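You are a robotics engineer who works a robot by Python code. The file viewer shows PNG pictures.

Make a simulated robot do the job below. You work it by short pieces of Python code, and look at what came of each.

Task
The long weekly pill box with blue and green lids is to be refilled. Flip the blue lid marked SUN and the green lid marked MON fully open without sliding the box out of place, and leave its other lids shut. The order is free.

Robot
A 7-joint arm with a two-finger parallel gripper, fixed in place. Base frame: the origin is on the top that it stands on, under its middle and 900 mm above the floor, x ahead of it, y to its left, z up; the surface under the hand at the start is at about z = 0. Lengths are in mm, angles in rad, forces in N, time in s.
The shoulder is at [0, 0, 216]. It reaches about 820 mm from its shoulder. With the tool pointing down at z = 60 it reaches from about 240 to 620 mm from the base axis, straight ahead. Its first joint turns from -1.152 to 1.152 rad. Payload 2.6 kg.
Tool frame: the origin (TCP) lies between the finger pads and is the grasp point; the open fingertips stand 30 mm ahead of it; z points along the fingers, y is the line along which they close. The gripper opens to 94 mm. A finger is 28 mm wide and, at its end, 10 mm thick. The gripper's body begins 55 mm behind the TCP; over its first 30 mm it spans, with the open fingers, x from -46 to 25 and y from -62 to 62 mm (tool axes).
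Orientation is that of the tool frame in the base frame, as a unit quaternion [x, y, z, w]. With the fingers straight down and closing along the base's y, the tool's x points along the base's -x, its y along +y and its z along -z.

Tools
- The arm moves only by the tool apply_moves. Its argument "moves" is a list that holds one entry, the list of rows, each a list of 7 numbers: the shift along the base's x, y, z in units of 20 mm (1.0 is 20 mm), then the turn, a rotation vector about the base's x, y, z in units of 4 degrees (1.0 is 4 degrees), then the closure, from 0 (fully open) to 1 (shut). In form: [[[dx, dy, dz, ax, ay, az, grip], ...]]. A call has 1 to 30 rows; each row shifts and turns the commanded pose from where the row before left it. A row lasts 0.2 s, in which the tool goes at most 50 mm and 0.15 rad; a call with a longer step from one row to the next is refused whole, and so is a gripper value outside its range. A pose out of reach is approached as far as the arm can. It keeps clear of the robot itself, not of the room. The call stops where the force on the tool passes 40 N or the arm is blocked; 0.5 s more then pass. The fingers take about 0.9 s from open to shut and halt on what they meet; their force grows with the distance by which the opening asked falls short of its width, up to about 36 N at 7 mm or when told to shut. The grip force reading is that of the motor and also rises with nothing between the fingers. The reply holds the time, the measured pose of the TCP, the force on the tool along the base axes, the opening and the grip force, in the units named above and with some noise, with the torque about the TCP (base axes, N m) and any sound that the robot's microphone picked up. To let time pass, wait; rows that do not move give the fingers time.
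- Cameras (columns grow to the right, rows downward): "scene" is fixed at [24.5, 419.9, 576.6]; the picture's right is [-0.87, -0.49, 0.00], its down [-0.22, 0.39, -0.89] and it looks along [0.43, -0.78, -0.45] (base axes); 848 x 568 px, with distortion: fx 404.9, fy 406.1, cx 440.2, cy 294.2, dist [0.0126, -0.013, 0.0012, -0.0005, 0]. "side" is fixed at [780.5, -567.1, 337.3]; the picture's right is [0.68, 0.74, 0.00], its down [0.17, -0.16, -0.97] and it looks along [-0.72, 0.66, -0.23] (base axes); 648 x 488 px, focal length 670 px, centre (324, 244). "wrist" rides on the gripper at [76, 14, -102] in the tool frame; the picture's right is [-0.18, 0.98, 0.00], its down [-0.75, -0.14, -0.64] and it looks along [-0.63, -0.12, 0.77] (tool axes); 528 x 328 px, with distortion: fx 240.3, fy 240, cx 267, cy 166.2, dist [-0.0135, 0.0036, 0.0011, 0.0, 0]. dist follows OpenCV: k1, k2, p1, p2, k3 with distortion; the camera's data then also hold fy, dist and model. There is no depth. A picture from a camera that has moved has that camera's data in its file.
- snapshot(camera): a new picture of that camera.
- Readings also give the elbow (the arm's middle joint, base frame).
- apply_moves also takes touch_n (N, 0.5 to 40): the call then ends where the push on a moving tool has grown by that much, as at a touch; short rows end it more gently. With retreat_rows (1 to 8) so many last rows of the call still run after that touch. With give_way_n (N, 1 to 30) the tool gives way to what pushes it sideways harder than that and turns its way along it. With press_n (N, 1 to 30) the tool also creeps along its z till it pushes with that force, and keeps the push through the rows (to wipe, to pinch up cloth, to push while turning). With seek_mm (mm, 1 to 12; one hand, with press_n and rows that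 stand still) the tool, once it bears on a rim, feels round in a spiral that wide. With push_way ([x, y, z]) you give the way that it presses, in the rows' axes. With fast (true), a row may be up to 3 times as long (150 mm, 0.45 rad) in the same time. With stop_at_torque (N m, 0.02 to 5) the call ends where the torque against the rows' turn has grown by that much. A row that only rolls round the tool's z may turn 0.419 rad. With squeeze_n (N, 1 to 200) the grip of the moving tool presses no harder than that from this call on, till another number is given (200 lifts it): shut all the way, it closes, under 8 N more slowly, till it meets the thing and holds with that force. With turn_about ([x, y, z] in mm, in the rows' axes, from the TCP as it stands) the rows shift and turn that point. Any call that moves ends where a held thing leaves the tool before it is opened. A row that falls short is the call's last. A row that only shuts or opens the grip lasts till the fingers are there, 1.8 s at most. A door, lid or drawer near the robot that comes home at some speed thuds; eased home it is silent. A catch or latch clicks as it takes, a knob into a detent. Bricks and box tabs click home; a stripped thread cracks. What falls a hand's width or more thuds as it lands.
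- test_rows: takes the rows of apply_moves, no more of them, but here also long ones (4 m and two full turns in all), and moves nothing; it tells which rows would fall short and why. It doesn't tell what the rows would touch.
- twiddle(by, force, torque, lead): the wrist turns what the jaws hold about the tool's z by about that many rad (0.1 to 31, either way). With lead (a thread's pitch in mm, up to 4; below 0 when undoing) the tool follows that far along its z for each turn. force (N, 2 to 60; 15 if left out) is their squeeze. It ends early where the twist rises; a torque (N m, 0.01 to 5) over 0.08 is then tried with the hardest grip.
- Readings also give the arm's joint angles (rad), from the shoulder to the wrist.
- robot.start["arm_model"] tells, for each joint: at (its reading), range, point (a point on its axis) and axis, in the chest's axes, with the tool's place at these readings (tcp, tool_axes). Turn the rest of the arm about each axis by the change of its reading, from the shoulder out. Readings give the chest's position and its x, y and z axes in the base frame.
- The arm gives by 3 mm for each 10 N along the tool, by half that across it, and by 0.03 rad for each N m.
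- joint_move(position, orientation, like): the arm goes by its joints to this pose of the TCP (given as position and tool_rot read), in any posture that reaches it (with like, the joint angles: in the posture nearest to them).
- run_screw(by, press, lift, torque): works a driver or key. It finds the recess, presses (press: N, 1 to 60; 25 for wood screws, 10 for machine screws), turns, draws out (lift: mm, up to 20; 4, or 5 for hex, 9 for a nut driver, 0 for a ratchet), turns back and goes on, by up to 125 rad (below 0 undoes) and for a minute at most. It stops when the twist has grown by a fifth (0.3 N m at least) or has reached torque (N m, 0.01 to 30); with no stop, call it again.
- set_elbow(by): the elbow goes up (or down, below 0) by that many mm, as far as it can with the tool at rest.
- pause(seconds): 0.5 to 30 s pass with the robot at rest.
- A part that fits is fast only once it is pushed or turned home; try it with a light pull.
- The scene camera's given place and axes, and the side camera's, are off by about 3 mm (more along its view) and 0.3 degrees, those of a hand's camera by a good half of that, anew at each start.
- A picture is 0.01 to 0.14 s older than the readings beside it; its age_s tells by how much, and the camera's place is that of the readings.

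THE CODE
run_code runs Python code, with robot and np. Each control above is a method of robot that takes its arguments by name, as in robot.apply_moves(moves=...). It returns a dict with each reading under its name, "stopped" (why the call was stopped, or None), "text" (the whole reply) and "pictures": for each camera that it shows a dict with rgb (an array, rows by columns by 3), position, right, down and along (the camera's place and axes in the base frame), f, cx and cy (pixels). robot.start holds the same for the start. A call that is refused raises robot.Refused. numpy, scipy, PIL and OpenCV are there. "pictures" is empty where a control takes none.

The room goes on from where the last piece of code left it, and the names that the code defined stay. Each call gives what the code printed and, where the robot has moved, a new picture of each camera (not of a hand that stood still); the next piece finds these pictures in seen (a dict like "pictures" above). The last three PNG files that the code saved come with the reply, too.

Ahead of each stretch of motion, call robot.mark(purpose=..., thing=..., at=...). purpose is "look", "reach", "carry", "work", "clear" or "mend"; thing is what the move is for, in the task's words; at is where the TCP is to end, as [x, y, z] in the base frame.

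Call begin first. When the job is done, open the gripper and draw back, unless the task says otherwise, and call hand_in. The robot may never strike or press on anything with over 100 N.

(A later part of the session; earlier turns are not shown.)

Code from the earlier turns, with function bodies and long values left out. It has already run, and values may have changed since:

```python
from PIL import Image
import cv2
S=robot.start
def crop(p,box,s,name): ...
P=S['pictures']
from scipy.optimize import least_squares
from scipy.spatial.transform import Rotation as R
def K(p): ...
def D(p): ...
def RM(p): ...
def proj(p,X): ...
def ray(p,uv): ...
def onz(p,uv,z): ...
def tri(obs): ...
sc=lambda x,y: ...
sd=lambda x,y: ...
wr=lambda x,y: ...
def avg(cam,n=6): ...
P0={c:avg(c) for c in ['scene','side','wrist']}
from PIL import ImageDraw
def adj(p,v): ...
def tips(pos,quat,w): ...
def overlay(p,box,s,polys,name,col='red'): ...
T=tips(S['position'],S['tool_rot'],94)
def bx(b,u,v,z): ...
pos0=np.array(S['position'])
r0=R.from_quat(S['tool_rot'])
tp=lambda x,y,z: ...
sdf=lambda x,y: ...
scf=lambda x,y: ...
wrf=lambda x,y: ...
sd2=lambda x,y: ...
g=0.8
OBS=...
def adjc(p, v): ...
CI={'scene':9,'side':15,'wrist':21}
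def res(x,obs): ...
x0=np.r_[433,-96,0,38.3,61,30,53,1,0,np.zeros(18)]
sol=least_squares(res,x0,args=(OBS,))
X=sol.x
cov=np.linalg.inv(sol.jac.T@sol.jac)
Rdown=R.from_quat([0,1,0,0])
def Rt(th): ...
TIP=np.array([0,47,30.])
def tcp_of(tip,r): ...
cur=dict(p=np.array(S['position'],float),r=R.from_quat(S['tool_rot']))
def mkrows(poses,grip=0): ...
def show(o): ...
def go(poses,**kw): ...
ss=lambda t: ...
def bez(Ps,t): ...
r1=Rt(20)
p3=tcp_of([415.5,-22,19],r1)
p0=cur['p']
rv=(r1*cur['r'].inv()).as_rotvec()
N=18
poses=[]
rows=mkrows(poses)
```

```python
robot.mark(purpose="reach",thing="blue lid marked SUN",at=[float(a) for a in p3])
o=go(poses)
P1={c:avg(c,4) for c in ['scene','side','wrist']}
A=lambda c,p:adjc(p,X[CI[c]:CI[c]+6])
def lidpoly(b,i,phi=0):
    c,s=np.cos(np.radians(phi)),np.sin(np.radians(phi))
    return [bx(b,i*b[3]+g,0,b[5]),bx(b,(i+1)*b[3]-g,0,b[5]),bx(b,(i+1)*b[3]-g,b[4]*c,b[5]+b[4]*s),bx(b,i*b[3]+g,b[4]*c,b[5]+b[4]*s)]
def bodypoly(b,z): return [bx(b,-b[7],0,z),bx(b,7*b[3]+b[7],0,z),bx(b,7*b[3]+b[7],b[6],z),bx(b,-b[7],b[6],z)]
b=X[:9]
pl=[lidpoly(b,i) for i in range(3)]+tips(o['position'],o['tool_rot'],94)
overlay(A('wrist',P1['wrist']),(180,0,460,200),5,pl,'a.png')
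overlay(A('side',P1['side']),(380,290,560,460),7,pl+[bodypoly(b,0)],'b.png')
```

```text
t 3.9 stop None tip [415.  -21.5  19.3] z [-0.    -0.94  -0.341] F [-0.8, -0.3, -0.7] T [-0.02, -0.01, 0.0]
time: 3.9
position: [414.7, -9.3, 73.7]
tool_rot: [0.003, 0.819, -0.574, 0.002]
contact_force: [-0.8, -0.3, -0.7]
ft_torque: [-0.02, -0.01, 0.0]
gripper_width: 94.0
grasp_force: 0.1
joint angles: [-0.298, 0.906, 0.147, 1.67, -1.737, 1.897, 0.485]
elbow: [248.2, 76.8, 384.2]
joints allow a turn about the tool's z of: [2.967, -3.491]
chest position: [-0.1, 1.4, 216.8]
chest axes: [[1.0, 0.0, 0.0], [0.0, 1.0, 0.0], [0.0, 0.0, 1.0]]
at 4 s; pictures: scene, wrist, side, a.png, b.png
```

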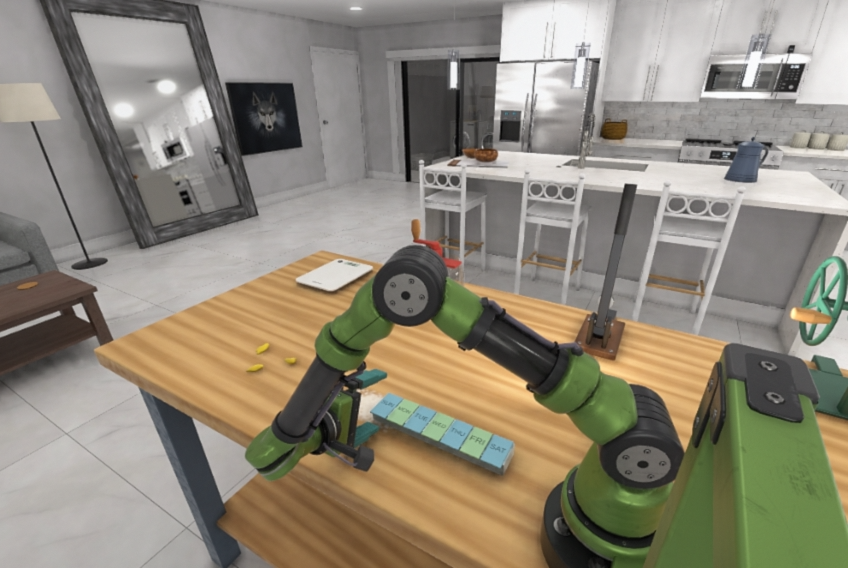

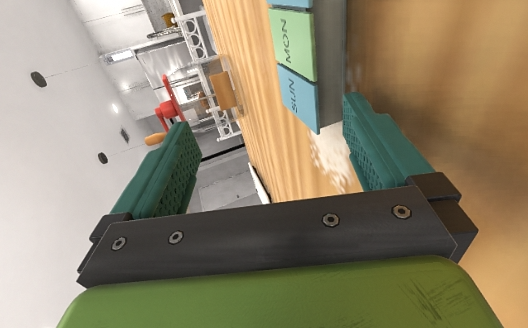

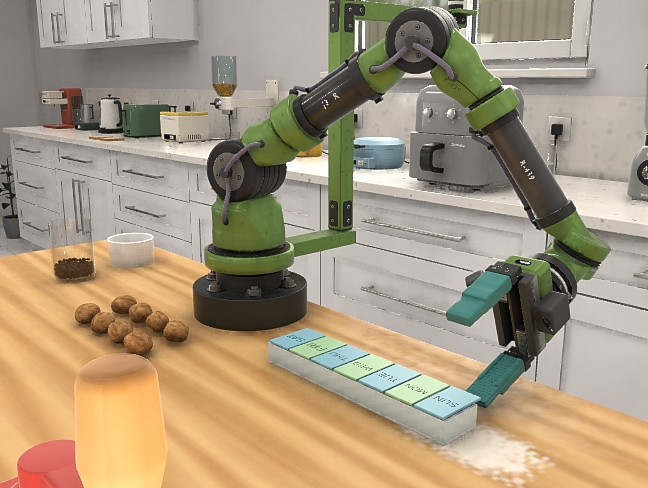

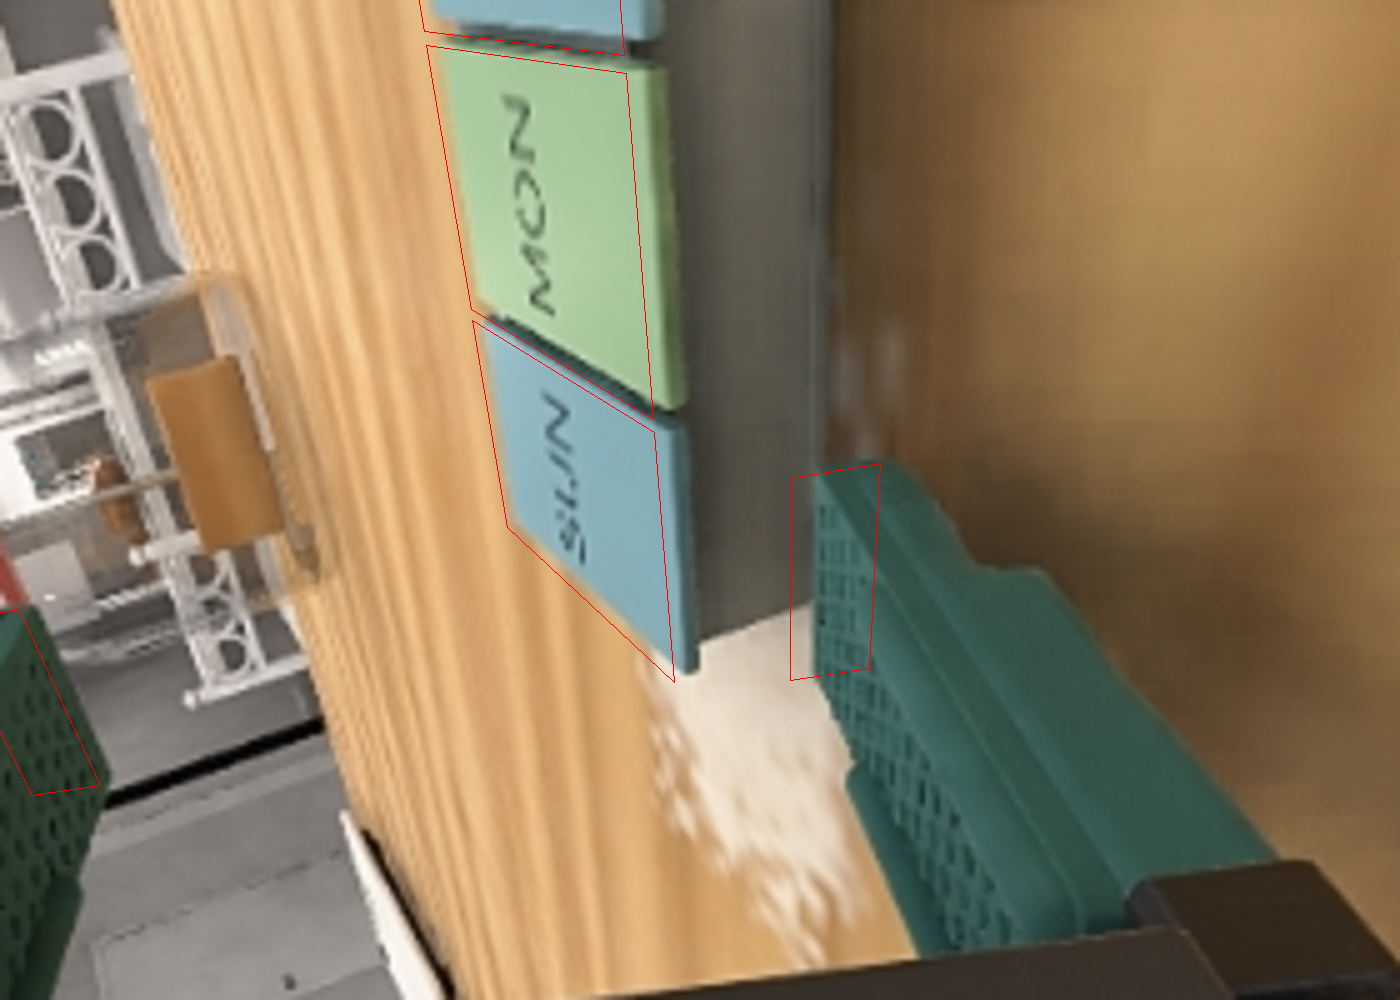

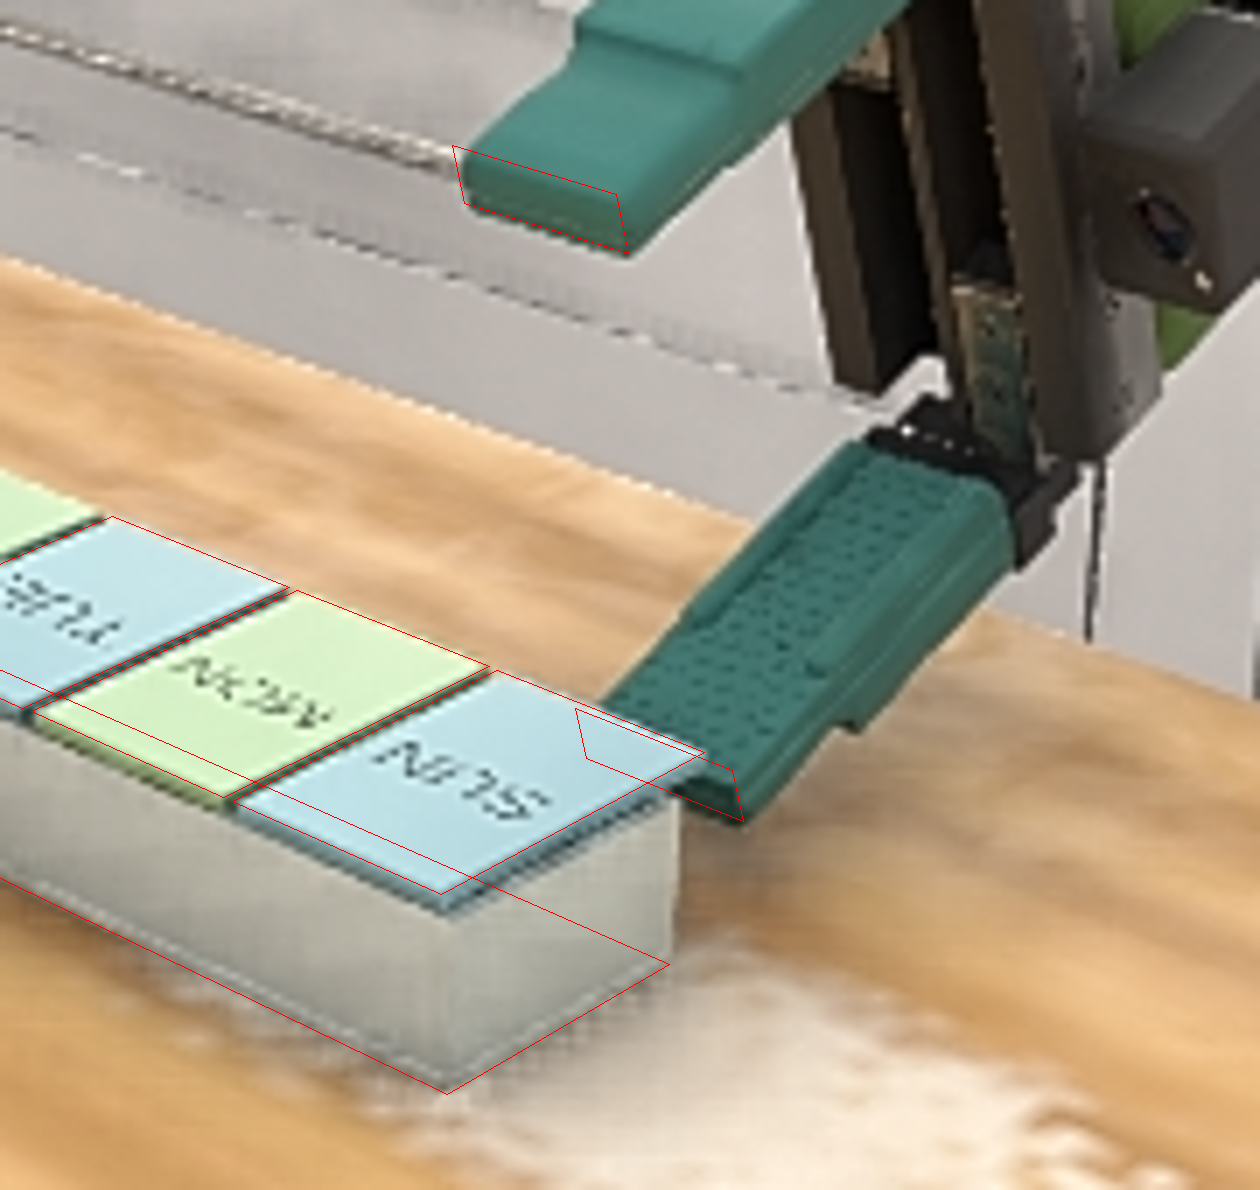

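```python
def pose_now(n=6):
    os_=[robot.snapshot(camera='wrist') for _ in range(n)]
    if 'position' not in os_[0]: print(os_[0].keys(), os_[0]['text']); 
    return os_
os_=pose_now()
for q in os_:
    w=q['pictures']['wrist']; print(q.get('position'),q.get('tool_rot'),q.get('contact_force'),w['position'],w['along'])
print(o['pictures'].keys())
if 'wrist' in o['pictures']: print(o['pictures']['wrist']['position'],o['pictures']['wrist']['along'])
w=P['wrist']; print(r0.inv().apply(w['position']-pos0), r0.inv().apply(P0['wrist']['position']-pos0))
```

```text
dict_keys(['stopped', 'text', 'taken', 'pictures']) taken
None None None [336.2  91.6  93.7] [ 0.631 -0.762 -0.147]
None None None [336.2  91.6  93.7] [ 0.631 -0.762 -0.147]
None None None [336.2  91.6  93.7] [ 0.631 -0.762 -0.147]
None None None [336.2  91.6  93.7] [ 0.631 -0.762 -0.147]
None None None [336.2  91.6  93.7] [ 0.631 -0.762 -0.147]
None None None [336.2  91.6  93.7] [ 0.631 -0.762 -0.147]
dict_keys([])
[  77.774   12.856 -101.1  ] [  77.774   12.856 -101.1  ]
at 4 s; pictures: none, as the robot has not moved
```

```python
Mt=np.array([r0.inv().apply(P['wrist'][k]) for k in ['right','down','along']])
def wcam(p,pos,r):
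    q=dict(p); q['position']=np.array(pos)+r.apply([76,14,-102.])
    for k,m in zip(['right','down','along'],Mt): q[k]=r.apply(m)
    return q
w1=lambda x,y:np.array([180+x/5-.5,y/5-.5]); s1=lambda x,y:np.array([380+x/7-.5,290+y/7-.5])
pos1=np.array(o['position']); r1m=R.from_quat(o['tool_rot'])
def res2(x):
    b=x[:9]; r=[]; gg=x[39]
    pa=pos0+x[27:30]; ra=R.from_rotvec(np.radians(x[30:33]))*r0
    pb=pos1+x[33:36]; rb=R.from_rotvec(np.radians(x[36:39]))*r1m
    cam={'scene':adjc(P0['scene'],x[9:15]),'side':adjc(P0['side'],x[15:21]),'wrist':adjc(wcam(P0['wrist'],pa,ra),x[21:27])}
    wb=adjc(wcam(P1['wrist'],pb,rb),x[21:27])
    for c,p,f,uv,s in OBS[:-10]: r+=list((proj(cam[c],f(b))[0]-uv)/s)
    for c,p,f,uv,s in OBS[-10:]: r+=list((proj(cam[c],pa+ra.apply(r0.inv().apply(f(b)-pos0)))[0]-uv)/s)
    for Xp,uv in [(bx(b,gg,b[4],b[5]),w1(683,674)),(bx(b,gg,0,b[5]),w1(521,523)),(bx(b,b[3]-gg,b[4],b[5]),w1(668,427)),(bx(b,b[3]+gg,b[4],b[5]),w1(666,408)),(bx(b,2*b[3]-gg,b[4],b[5]),w1(644,67)),(bx(b,2*b[3]-gg,0,b[5]),w1(444,49)),(bx(b,b[3],0,b[5]),w1(487,316))]:
        r+=list((proj(wb,Xp)[0]-uv)/.5)
    # front wall bottom edge
    e=proj(wb,[bx(b,0,b[6],b[8]),bx(b,85,b[6],b[8])]); n=np.array([e[1,1]-e[0,1],e[0,0]-e[1,0]]); n/=np.linalg.norm(n)
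    for uv in [w1(833,50),w1(826,440)]: r.append(n@(uv-e[0])/.6)
    r+=list((proj(cam['side'],pb+rb.apply([-14,-47,30]))[0]-s1(628,256))/.7)
    r+=list((proj(cam['side'],pb+rb.apply([14,-47,30]))[0]-s1(464,207))/.7)
    for c,k in [('scene',1),('side',1),('wrist',.6)]:
        r+=list(x[CI[c]:CI[c]+6]/(k*np.array([2.5,2.5,4,.25,.25,.25])))
    r+=list(x[27:39]/np.array([.5,.5,.5,.2,.2,.2]*2)); r.append(b[8]/1.0)
    return np.array(r)
sol=least_squares(res2,np.r_[X[:21],np.zeros(18),.8]); X2=sol.x
cov=np.linalg.inv(sol.jac.T@sol.jac)
print(X2[:9]);print(np.sqrt(np.diag(cov))[:9]);print(X2[9:39].reshape(5,6),X2[39]);print(np.sqrt(np.mean(sol.fun**2)),np.abs(sol.fun).max())
b=X2[:9]
pb=pos1+X2[33:36]; rb=R.from_rotvec(np.radians(X2[36:39]))*r1m
print('tip',pb+rb.apply(TIP))
pl=[lidpoly(b,i) for i in range(3)]+tips(pb,rb.as_quat(),94)+[bodypoly(b,b[8])]
overlay(adjc(wcam(P1['wrist'],pb,rb),X2[21:27]),(180,0,460,200),5,pl,'a.png')
overlay(adjc(P1['side'],X2[15:21]),(380,290,560,460),7,pl,'b.png')
```

```text
[434.287 -97.17    0.004  37.942  60.507  29.148  51.111   1.772   0.65 ]
[0.589 0.662 0.003 0.115 0.315 0.499 0.682 0.522 0.578]
[[ 0.132 -1.383  8.674  0.086 -0.042  0.102]
 [ 1.602 -0.714 -0.736 -0.255 -0.029  0.146]
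 [ 0.699 -0.755 -0.097  0.14   0.123 -0.094]
 [ 0.072  0.    -0.023  0.027 -0.061 -0.029]
 [-0.185  0.086 -0.158 -0.043  0.209 -0.2  ]] 1.257170539544442
0.6090544210115781 2.1685960958775476
tip [414.608 -21.419  19.136]
at 4 s; pictures: a.png, b.png
```

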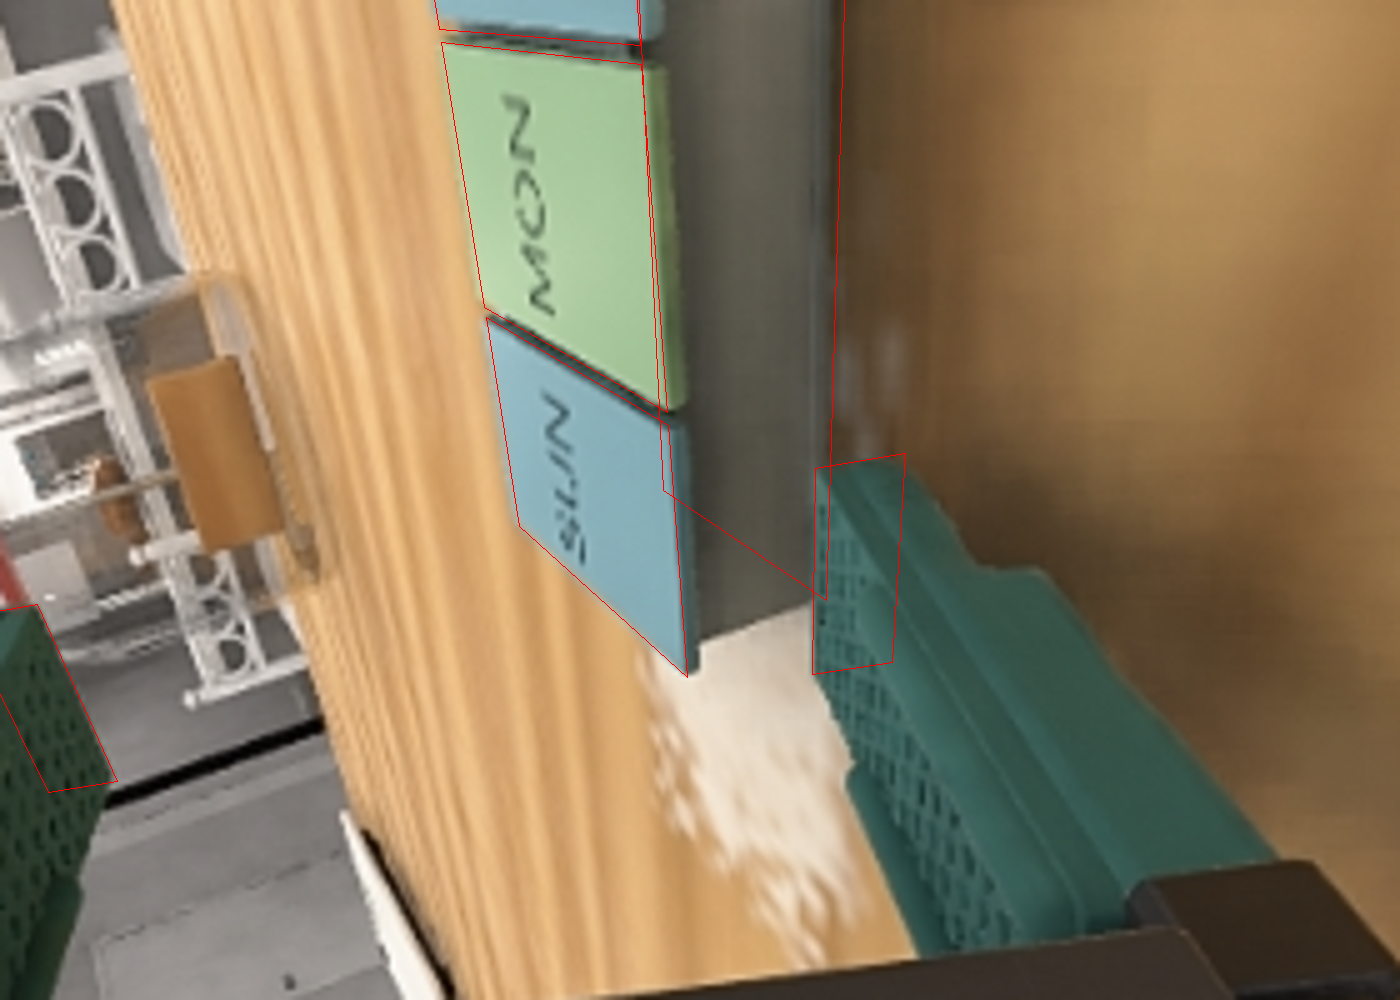

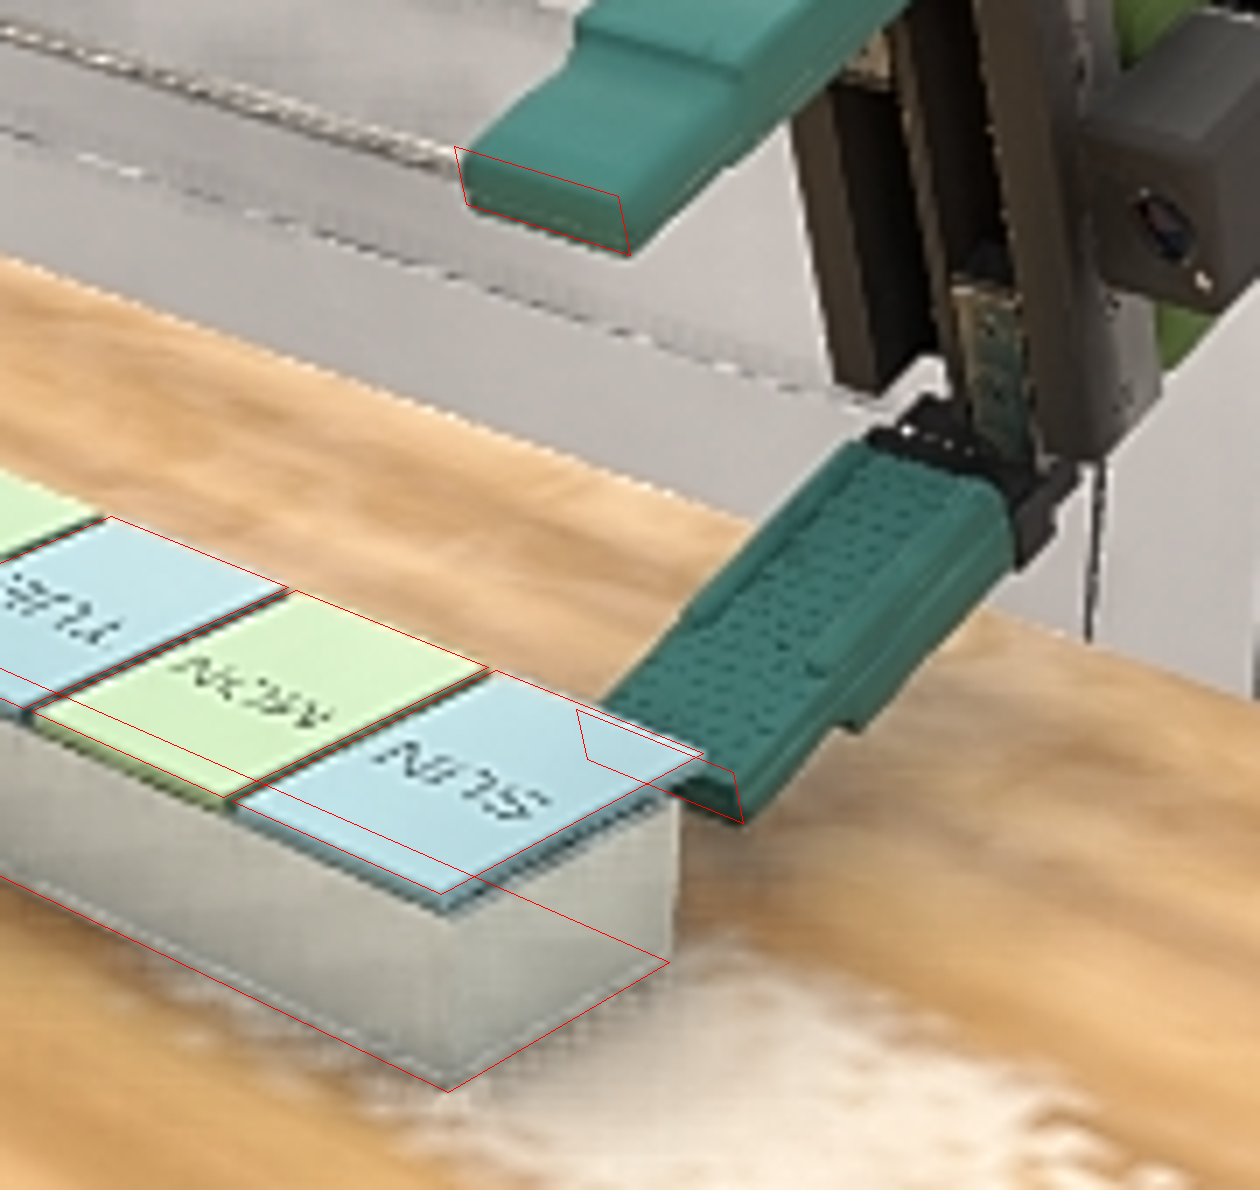

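```python
def tp_poses(pts,th=20):
    out=[]
    for p in pts:
        r=Rt(p[3] if len(p)>3 else th); out.append((tcp_of(p[:3],r),r))
    return out
xs=415.8
pts=[[xs,-26,19],[xs,-33,19],[xs,-39.5,19.3],[xs,-42.5,20.5],[xs,-43,23],[xs,-43,25.5],[xs,-43,28],[xs,-43.2,30.5],[xs,-43.5,33]]
poses=tp_poses(pts)
robot.mark(purpose="work",thing="blue lid marked SUN",at=[float(a) for a in poses[-1][0]])
o=go(poses)
def look(o,phis=(0,0,0),wb=(180,0,460,200),sb=(340,290,540,460)):
    global PP
    PP={c:avg(c,3) for c in ['scene','side','wrist']}
    pb=np.array(o['position']); rb=R.from_quat(o['tool_rot'])
    pl=[lidpoly(b,i,phis[i]) for i in range(3)]+[bodypoly(b,b[8])]
    PP['wrist']=adjc(wcam(PP['wrist'],pb,rb),X2[21:27]); PP['side']=adjc(PP['side'],X2[15:21]); PP['scene']=adjc(PP['scene'],X2[9:15])
    overlay(PP['wrist'],wb,5,pl,'a.png')
    overlay(PP['side'],sb,6,pl,'b.png')
    overlay(PP['scene'],(340,340,530,490),6,pl,'c.png')
look(o)
```

```text
t 6.2 stop None tip [413.8 -43.4  33.5] z [ 0.001 -0.939 -0.344] F [0.3, 0.2, -0.2] T [0.01, -0.01, 0.04]
time: 6.2
position: [413.5, -31.4, 87.9]
tool_rot: [0.002, 0.82, -0.573, 0.002]
contact_force: [0.3, 0.2, -0.2]
ft_torque: [0.01, -0.01, 0.04]
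gripper_width: 94.0
grasp_force: 0.0
joint angles: [-0.262, 0.852, 0.129, 1.717, -1.74, 1.855, 0.48]
elbow: [241.4, 67.8, 399.4]
joints allow a turn about the tool's z of: [2.967, -3.491]
chest position: [-0.1, 1.4, 216.8]
chest axes: [[1.0, 0.0, 0.0], [0.0, 1.0, 0.0], [0.0, 0.0, 1.0]]
at 6 s; pictures: scene, wrist, side, a.png, b.png, c.png
```

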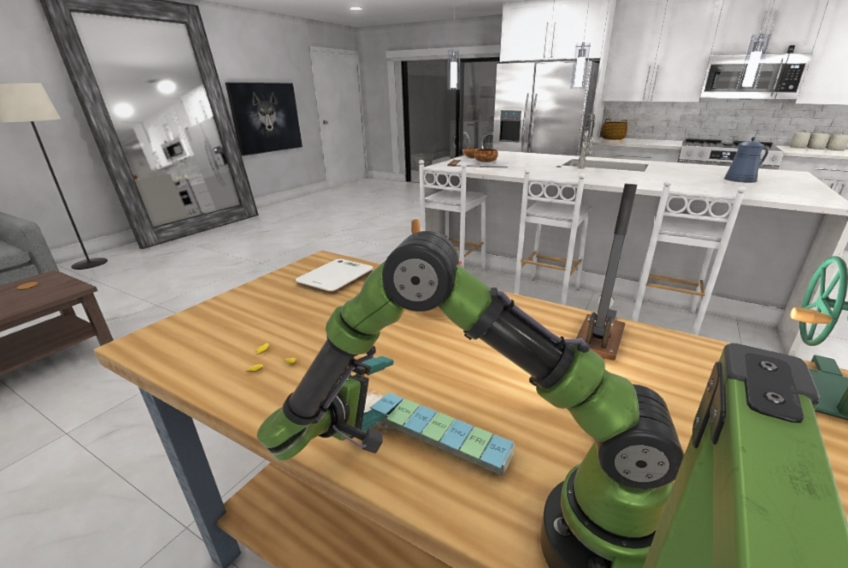

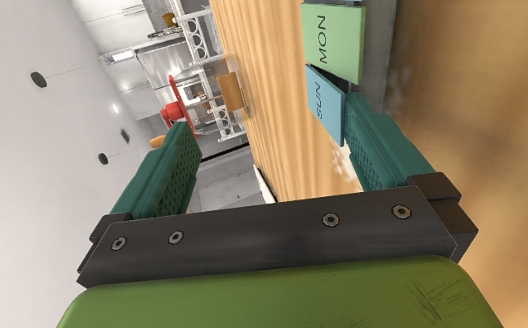

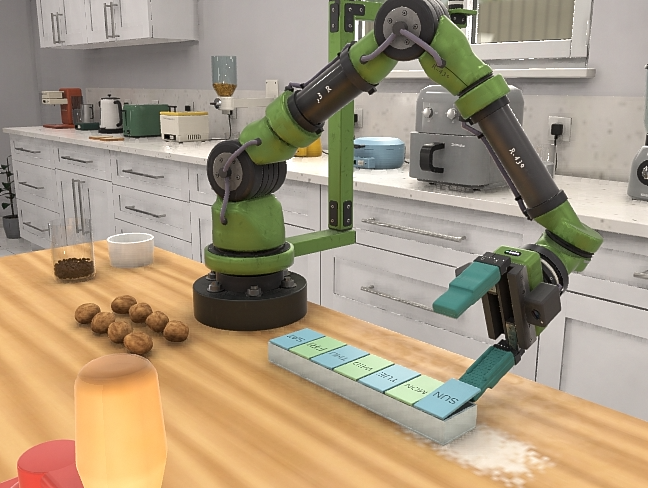

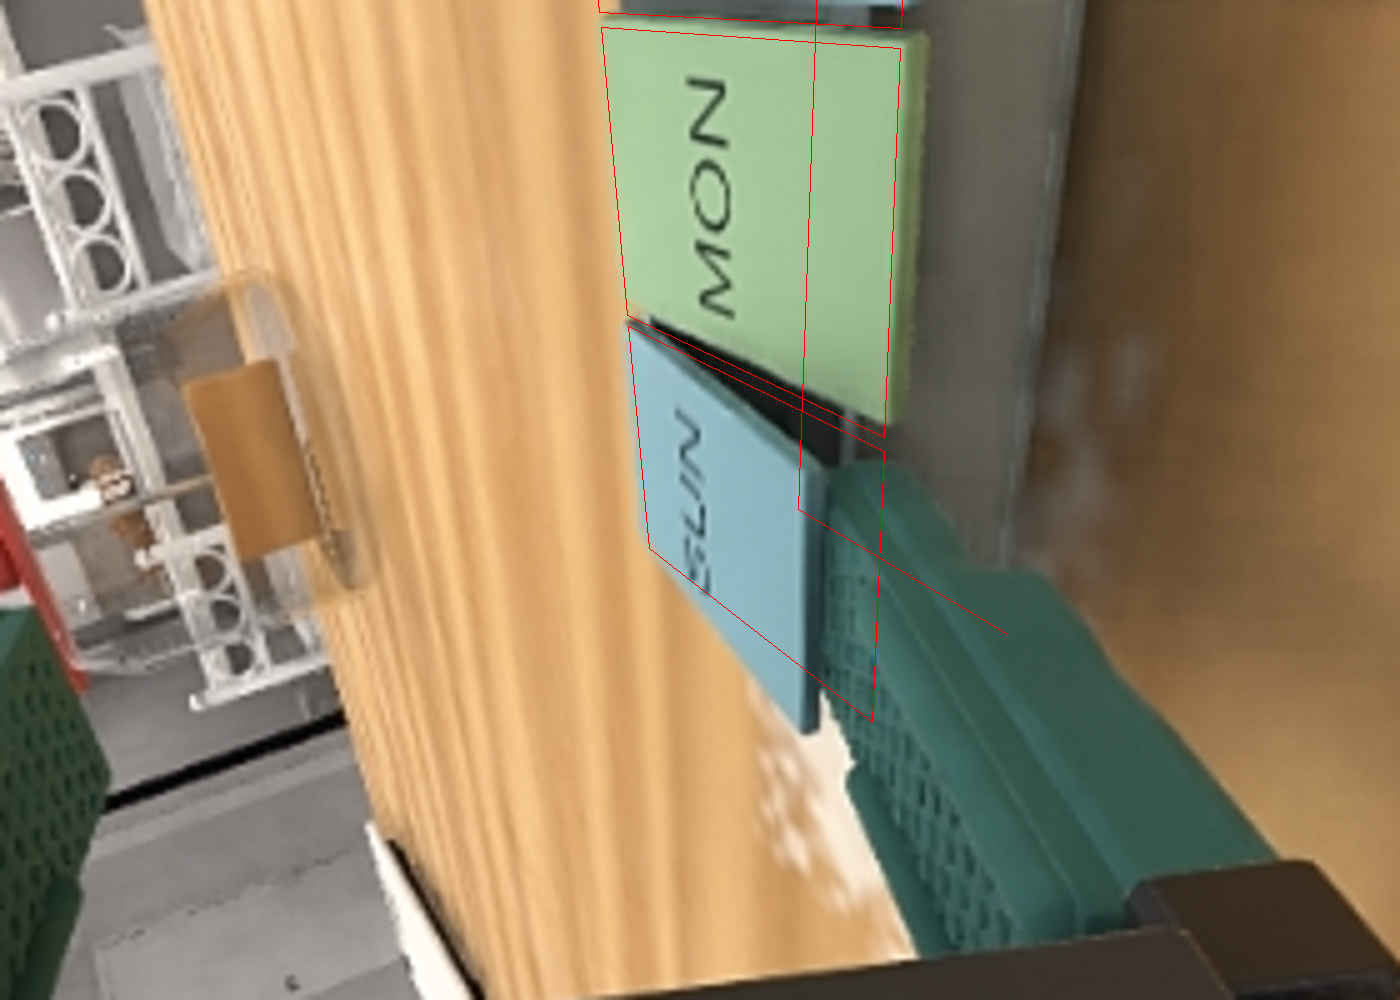

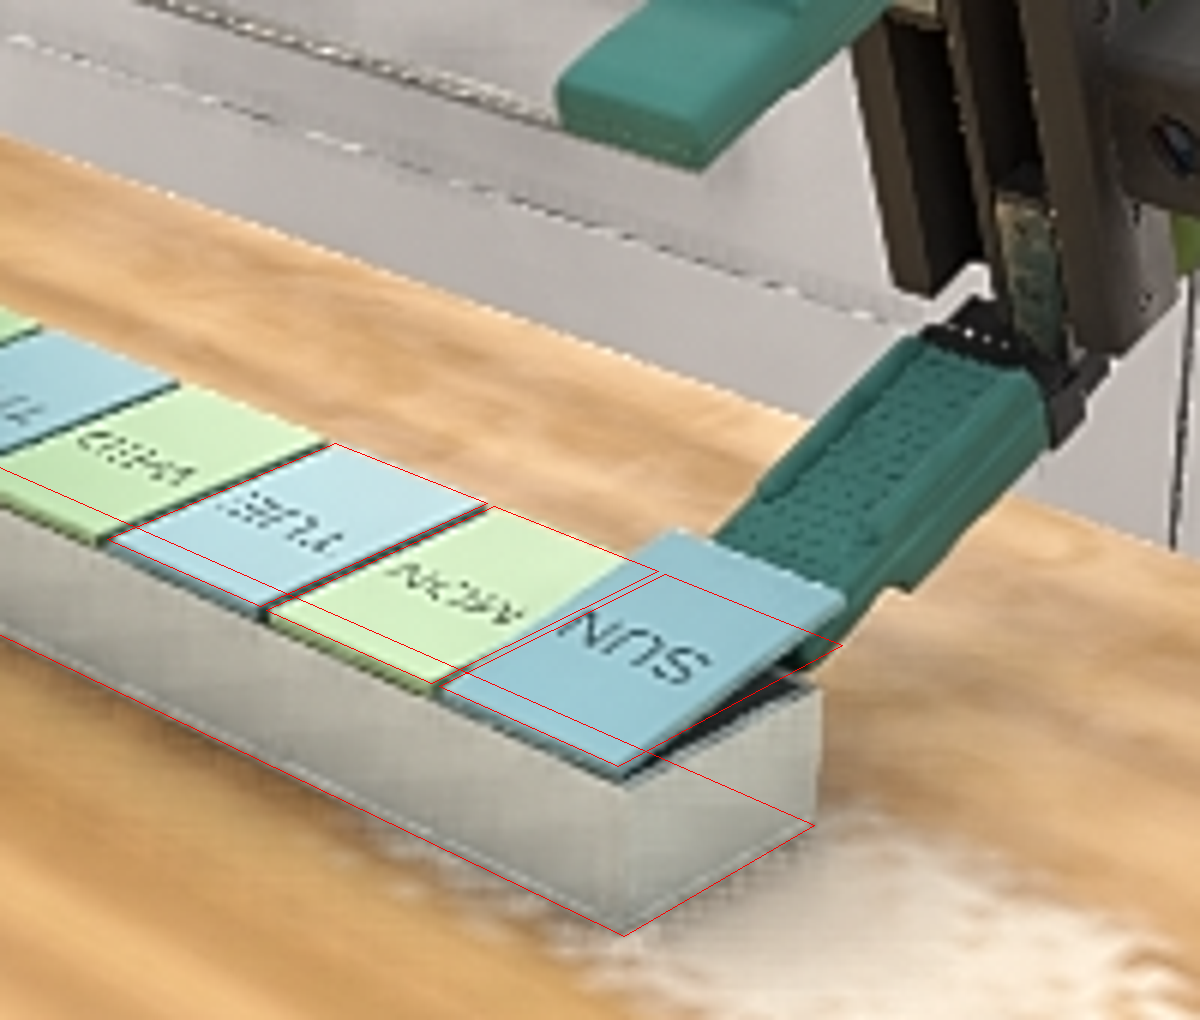

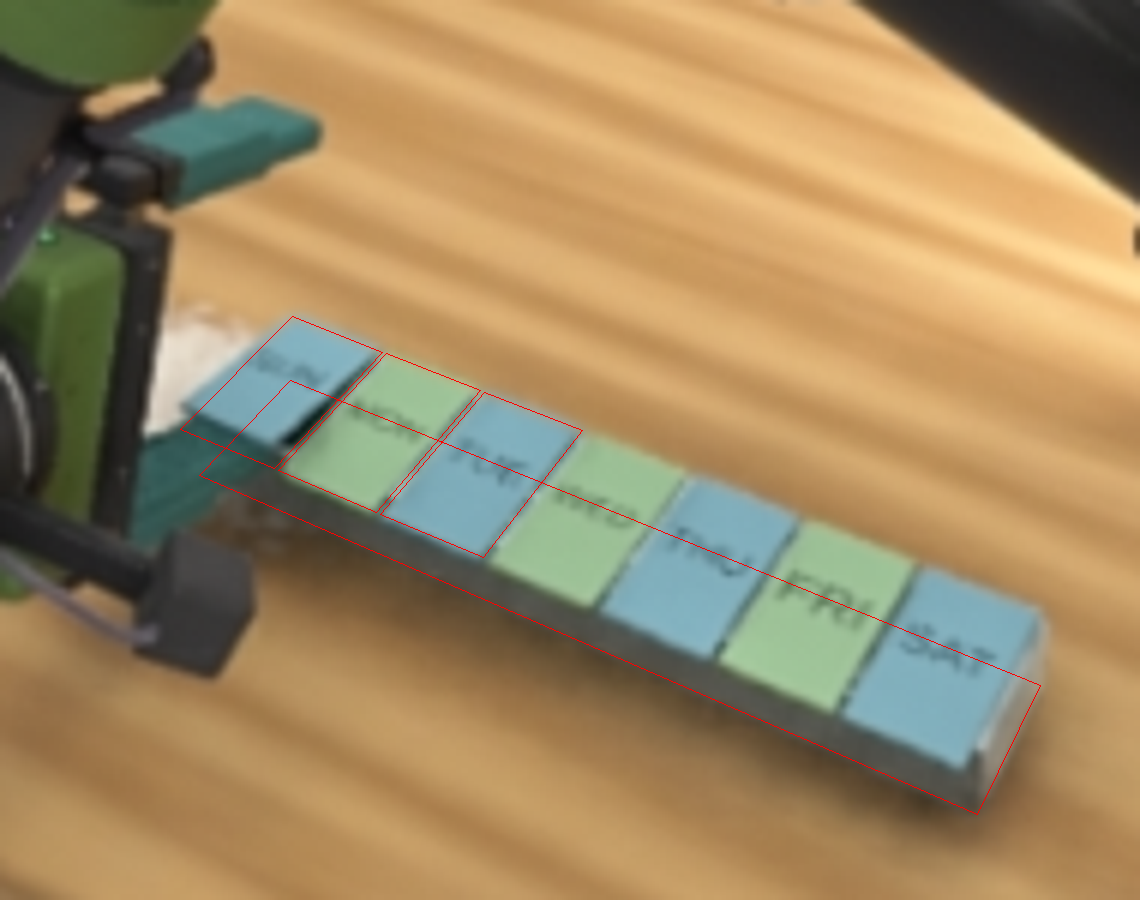

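```python
HY,HZ=-97.0,27.5
def arc(x,phi,rad): return [x,HY+rad*np.cos(np.radians(phi)),HZ+rad*np.sin(np.radians(phi))]
phis=[10,16,23,31,39,47,55,63,71,78,84,89,93,95]
pts=[arc(xs+.5,a,np.interp(a,[6,60],[53.8,52])) for a in phis]
poses=tp_poses(pts)
robot.mark(purpose="work",thing="blue lid marked SUN",at=[float(a) for a in poses[-1][0]])
o=go(poses)
look(o,(95,0,0),wb=(248,0,528,200))
```

```text
t 9.4 stop None tip [ 415.9 -101.7   78.2] z [ 0.001 -0.939 -0.344] F [0.9, -0.6, -0.2] T [-0.01, 0.01, -0.03]
time: 9.4
position: [415.6, -89.7, 132.6]
tool_rot: [0.002, 0.82, -0.573, 0.002]
contact_force: [0.9, -0.6, -0.2]
ft_torque: [-0.01, 0.01, -0.03]
gripper_width: 94.0
grasp_force: 0.2
joint angles: [-0.152, 0.703, 0.101, 1.806, -1.772, 1.772, 0.422]
elbow: [218.3, 36.3, 433.8]
joints allow a turn about the tool's z of: [2.618, -3.316]
chest position: [-0.1, 1.4, 216.8]
chest axes: [[1.0, 0.0, 0.0], [0.0, 1.0, 0.0], [0.0, 0.0, 1.0]]
at 9 s; pictures: scene, wrist, side, a.png, b.png, c.png
```

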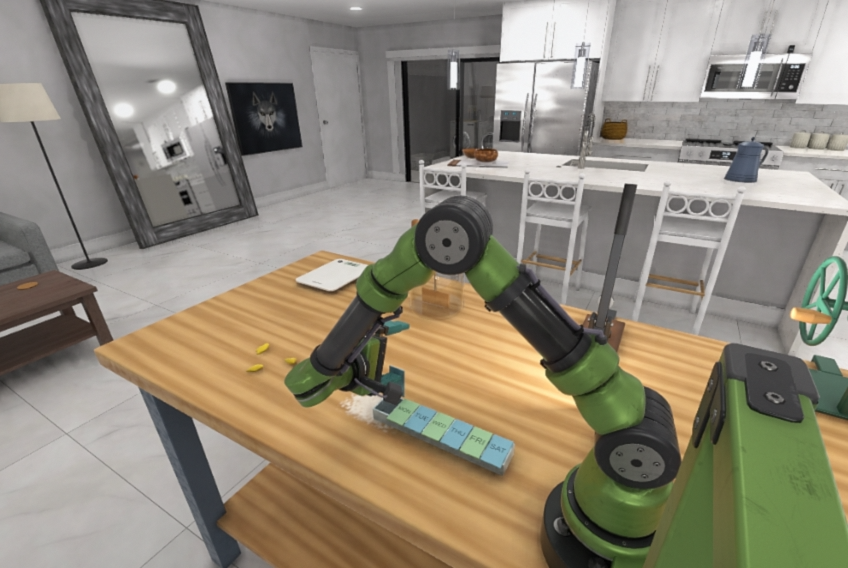

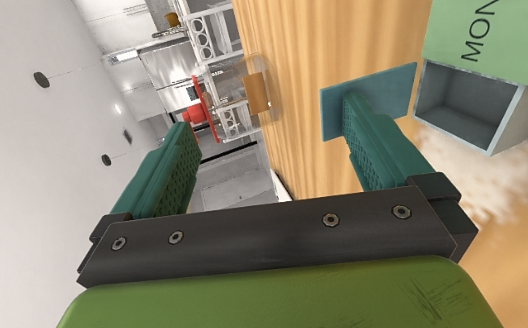

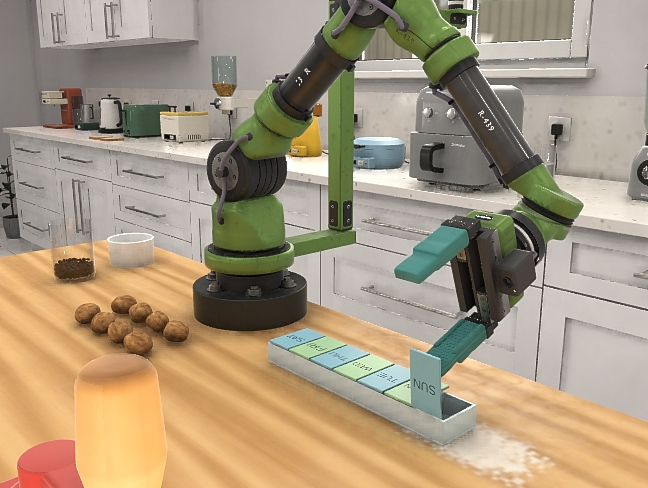

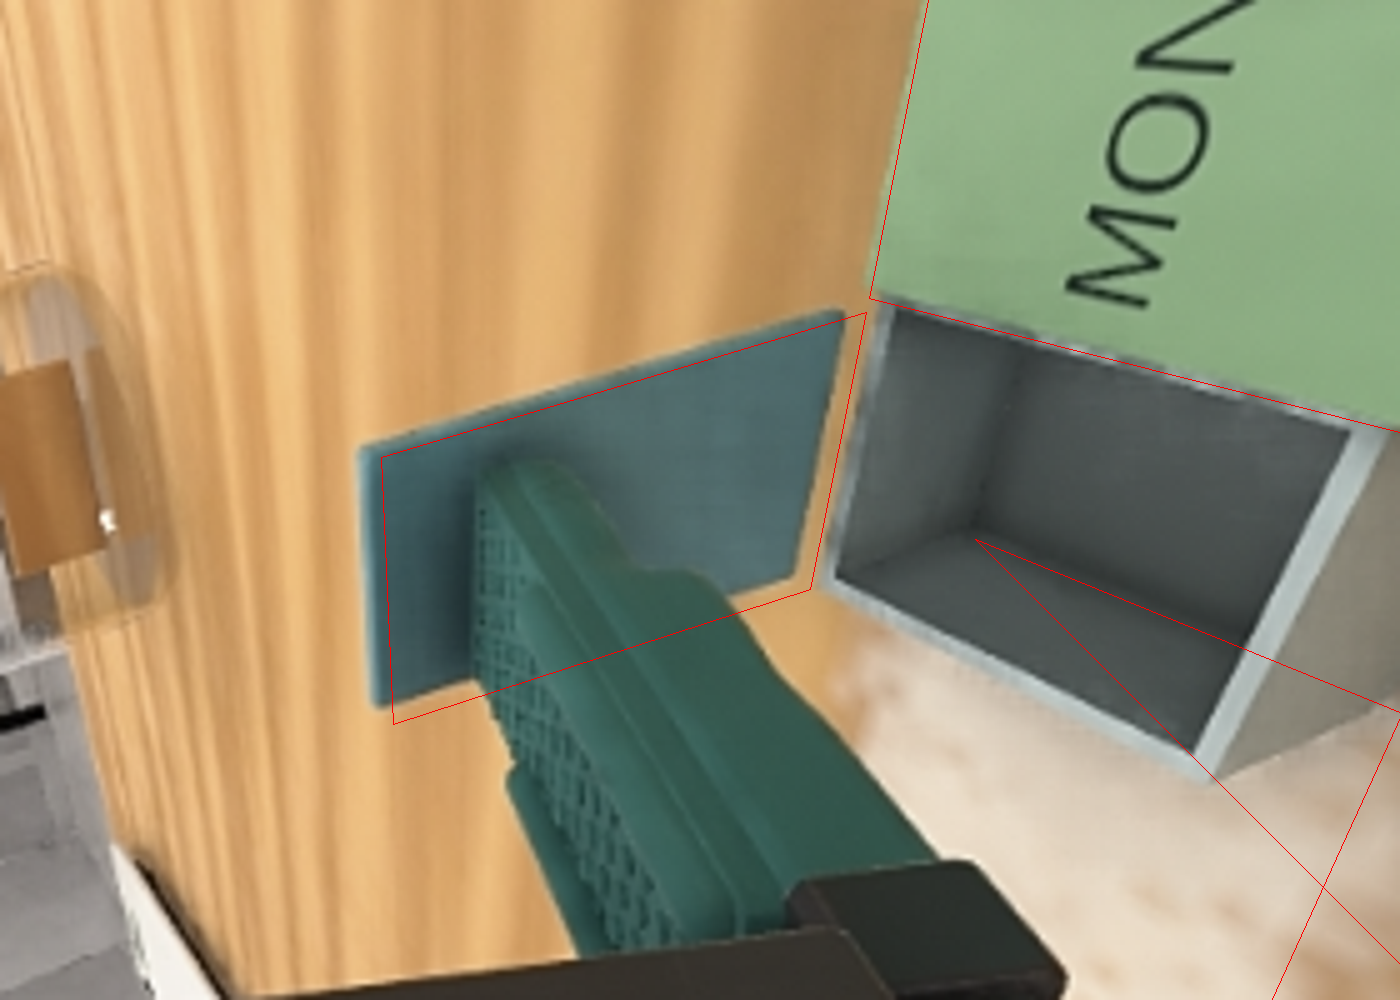

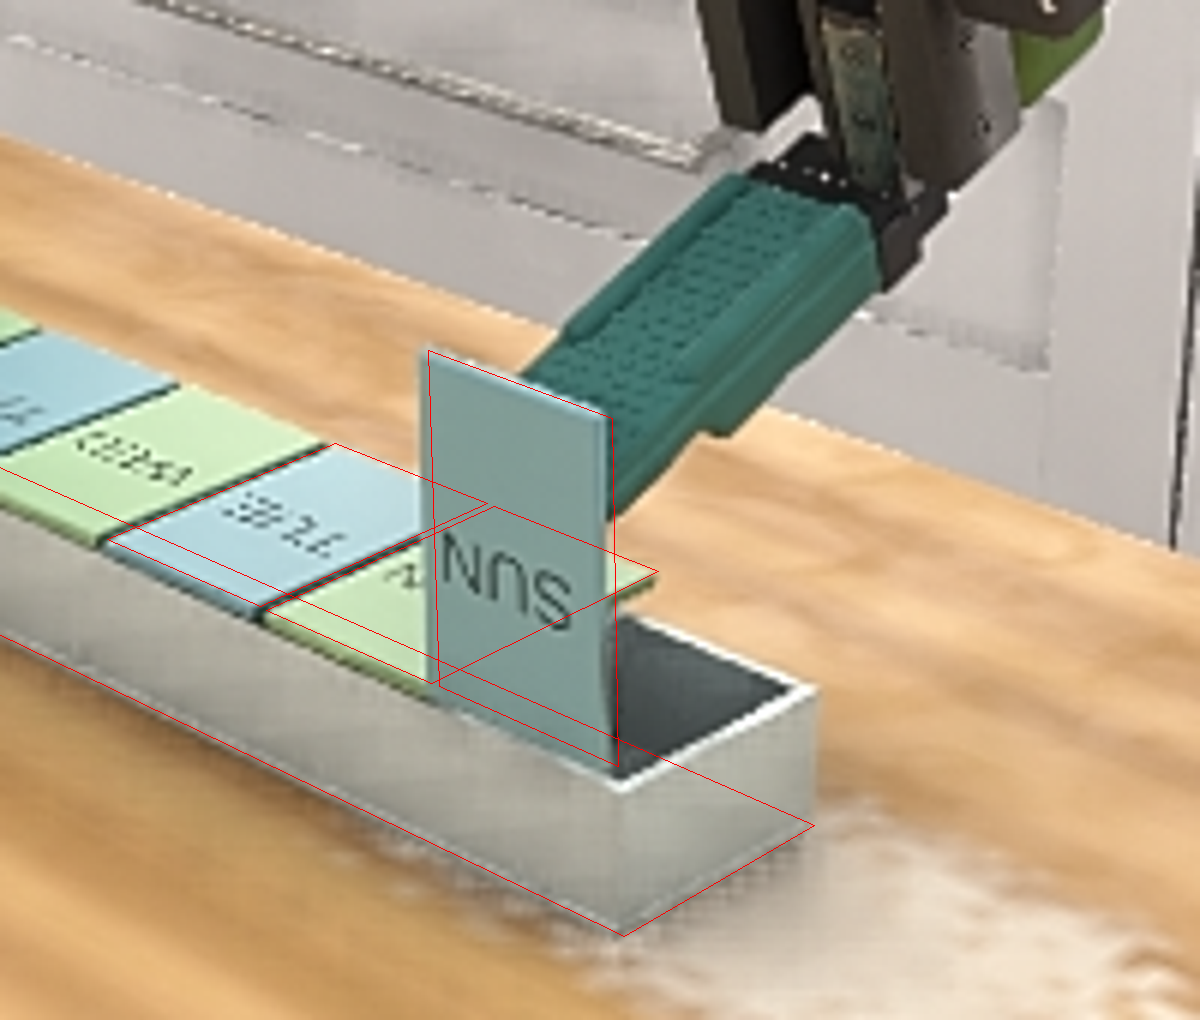

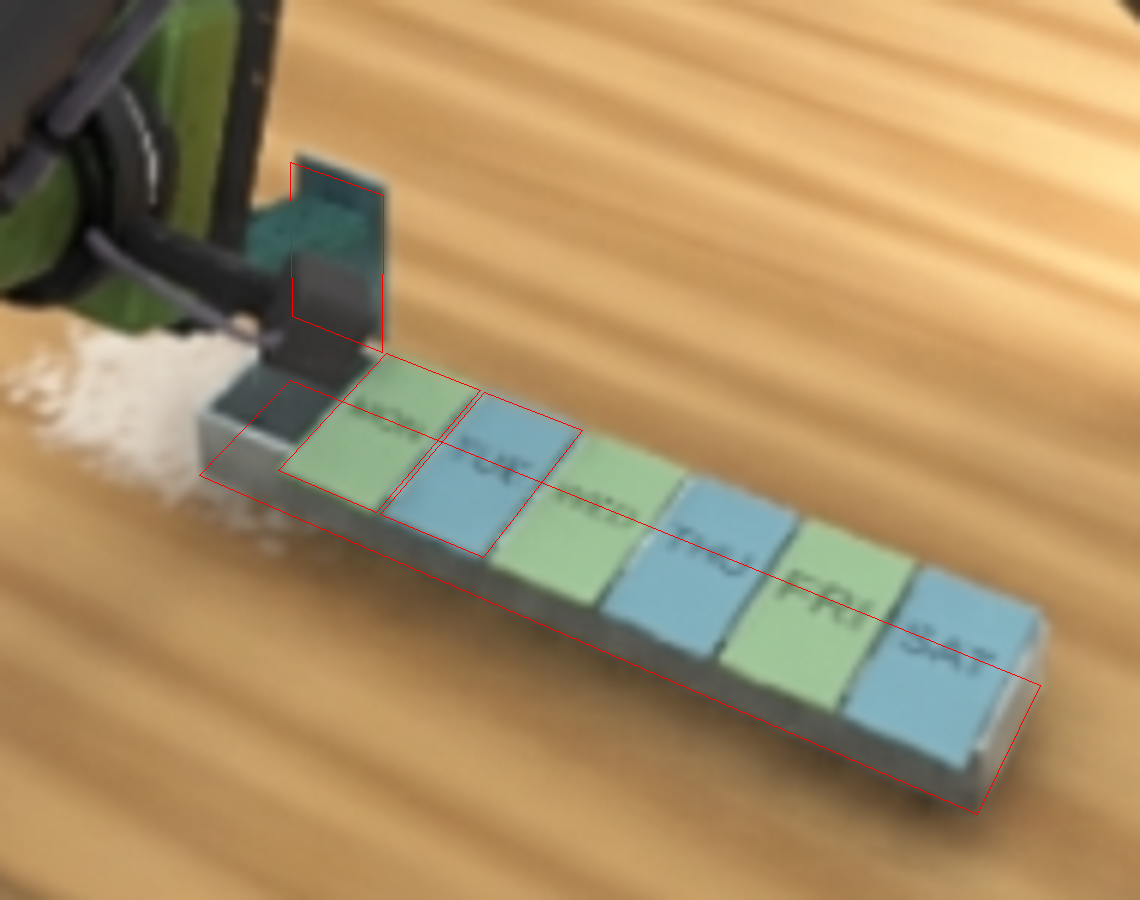

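```python
def shift(a,c,box):
    x0,y0,x1,y1=box
    f=lambda p:cv2.GaussianBlur(p['rgb'][y0-6:y1+6,x0-6:x1+6].astype(np.float32),(0,0),0.9)
    Aa,Cc=f(a),f(c)
    from scipy.ndimage import shift as sh
    def r(v):
        W=np.stack([sh(Cc[...,k],(-v[1],-v[0]),order=3,mode='nearest') for k in range(3)],-1).astype(float)
        return (W*v[2]+v[3]-Aa)[6:-6,6:-6].ravel()
    return least_squares(r,[0.01,0.01,1,0.01],diff_step=None,x_scale=[1,1,.1,10],jac=lambda v:np.stack([(r(v+e)-r(v-e))/(2*e.sum()) for e in np.eye(4)*.05],1)).x[:2]
RG={'TUE':(362,366,405,400),'WED':(335,355,390,382),'SAT':(266,326,320,365),'endcorner':(462,400,482,432),'backbottom':(432,424,456,449)}
Pup=PP
for k,bb in RG.items(): print(k,shift(P0['side'],PP['side'],bb),shift(P0['side'],P1['side'],bb))
Xc=bx(b,0,51,27); print('px per mm -y',proj(PP['side'],Xc+[0,-1,0])-proj(PP['side'],Xc),'+z',proj(PP['side'],Xc+[0,0,1])-proj(PP['side'],Xc))
def onx(p,uv,x):
    o_,d=ray(p,uv); return o_+d*(x-o_[0])/d[0]
w2=lambda x,y:np.array([248+x/5-.5,y/5-.5])
print('lid under side near corners',onx(PP['wrist'],w2(846,318),397.6),onx(PP['wrist'],w2(364,458),397.6),'far',onx(PP['wrist'],w2(794,578),433),onx(PP['wrist'],w2(378,709),433))
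print('box rim',onx(PP['wrist'],w2(822,585),436),onx(PP['wrist'],w2(1205,782),436))
```

```text
TUE [-0.55  0.28] [-0.037  0.01 ]
WED [-0.354  0.189] [-0.015  0.002]
SAT [-0.048  0.078] [0.042 0.02 ]
endcorner [ 1.411 -2.932] [-5.412  3.343]
backbottom [-0.628  0.563] [-0.2   -0.027]
px per mm -y [[-0.596  0.321]] +z [[ 0.052 -0.923]]
lid under side near corners [397.6   -98.523  30.707] [ 397.6   -104.774   90.378] far [ 433.    -100.07    29.227] [ 433.    -105.9     89.706]
box rim [ 436.    -100.05    23.945] [436.    -48.331  24.876]
at 9 s; pictures: none, as the robot has not moved
```

```python
def boxshift():
    print({k:np.round(shift(P0['side'],PP['side'],RG[k]),2) for k in ['TUE','WED','SAT','backbottom']})
pts=[arc(xs+.5,97,51.3),arc(xs+.5,99.5,50.5),arc(xs+.5,101.5,50)]
poses=tp_poses(pts)
robot.mark(purpose="work",thing="blue lid marked SUN",at=[float(a) for a in poses[-1][0]])
o=go(poses)
look(o,(101.5,0,0),wb=(248,0,528,200)); boxshift()
```

```text
t 10.4 stop None tip [ 416.3 -106.    75.5] z [ 0.001 -0.939 -0.344] F [0.1, -0.1, -0.1] T [0.02, -0.02, 0.01]
time: 10.4
position: [416.0, -94.0, 129.9]
tool_rot: [0.002, 0.82, -0.573, 0.002]
contact_force: [0.1, -0.1, -0.1]
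ft_torque: [0.02, -0.02, 0.01]
gripper_width: 94.0
grasp_force: 0.1
joint angles: [-0.143, 0.71, 0.099, 1.812, -1.775, 1.758, 0.436]
elbow: [219.6, 37.2, 434.4]
joints allow a turn about the tool's z of: [2.618, -3.316]
chest position: [-0.1, 1.4, 216.8]
chest axes: [[1.0, 0.0, 0.0], [0.0, 1.0, 0.0], [0.0, 0.0, 1.0]]
{'TUE': array([-0.56,  0.28]), 'WED': array([-0.36,  0.2 ]), 'SAT': array([-0.04,  0.08]), 'backbottom': array([-0.63,  0.54])}
at 10 s; pictures: scene, wrist, side, a.png, b.png, c.png
```

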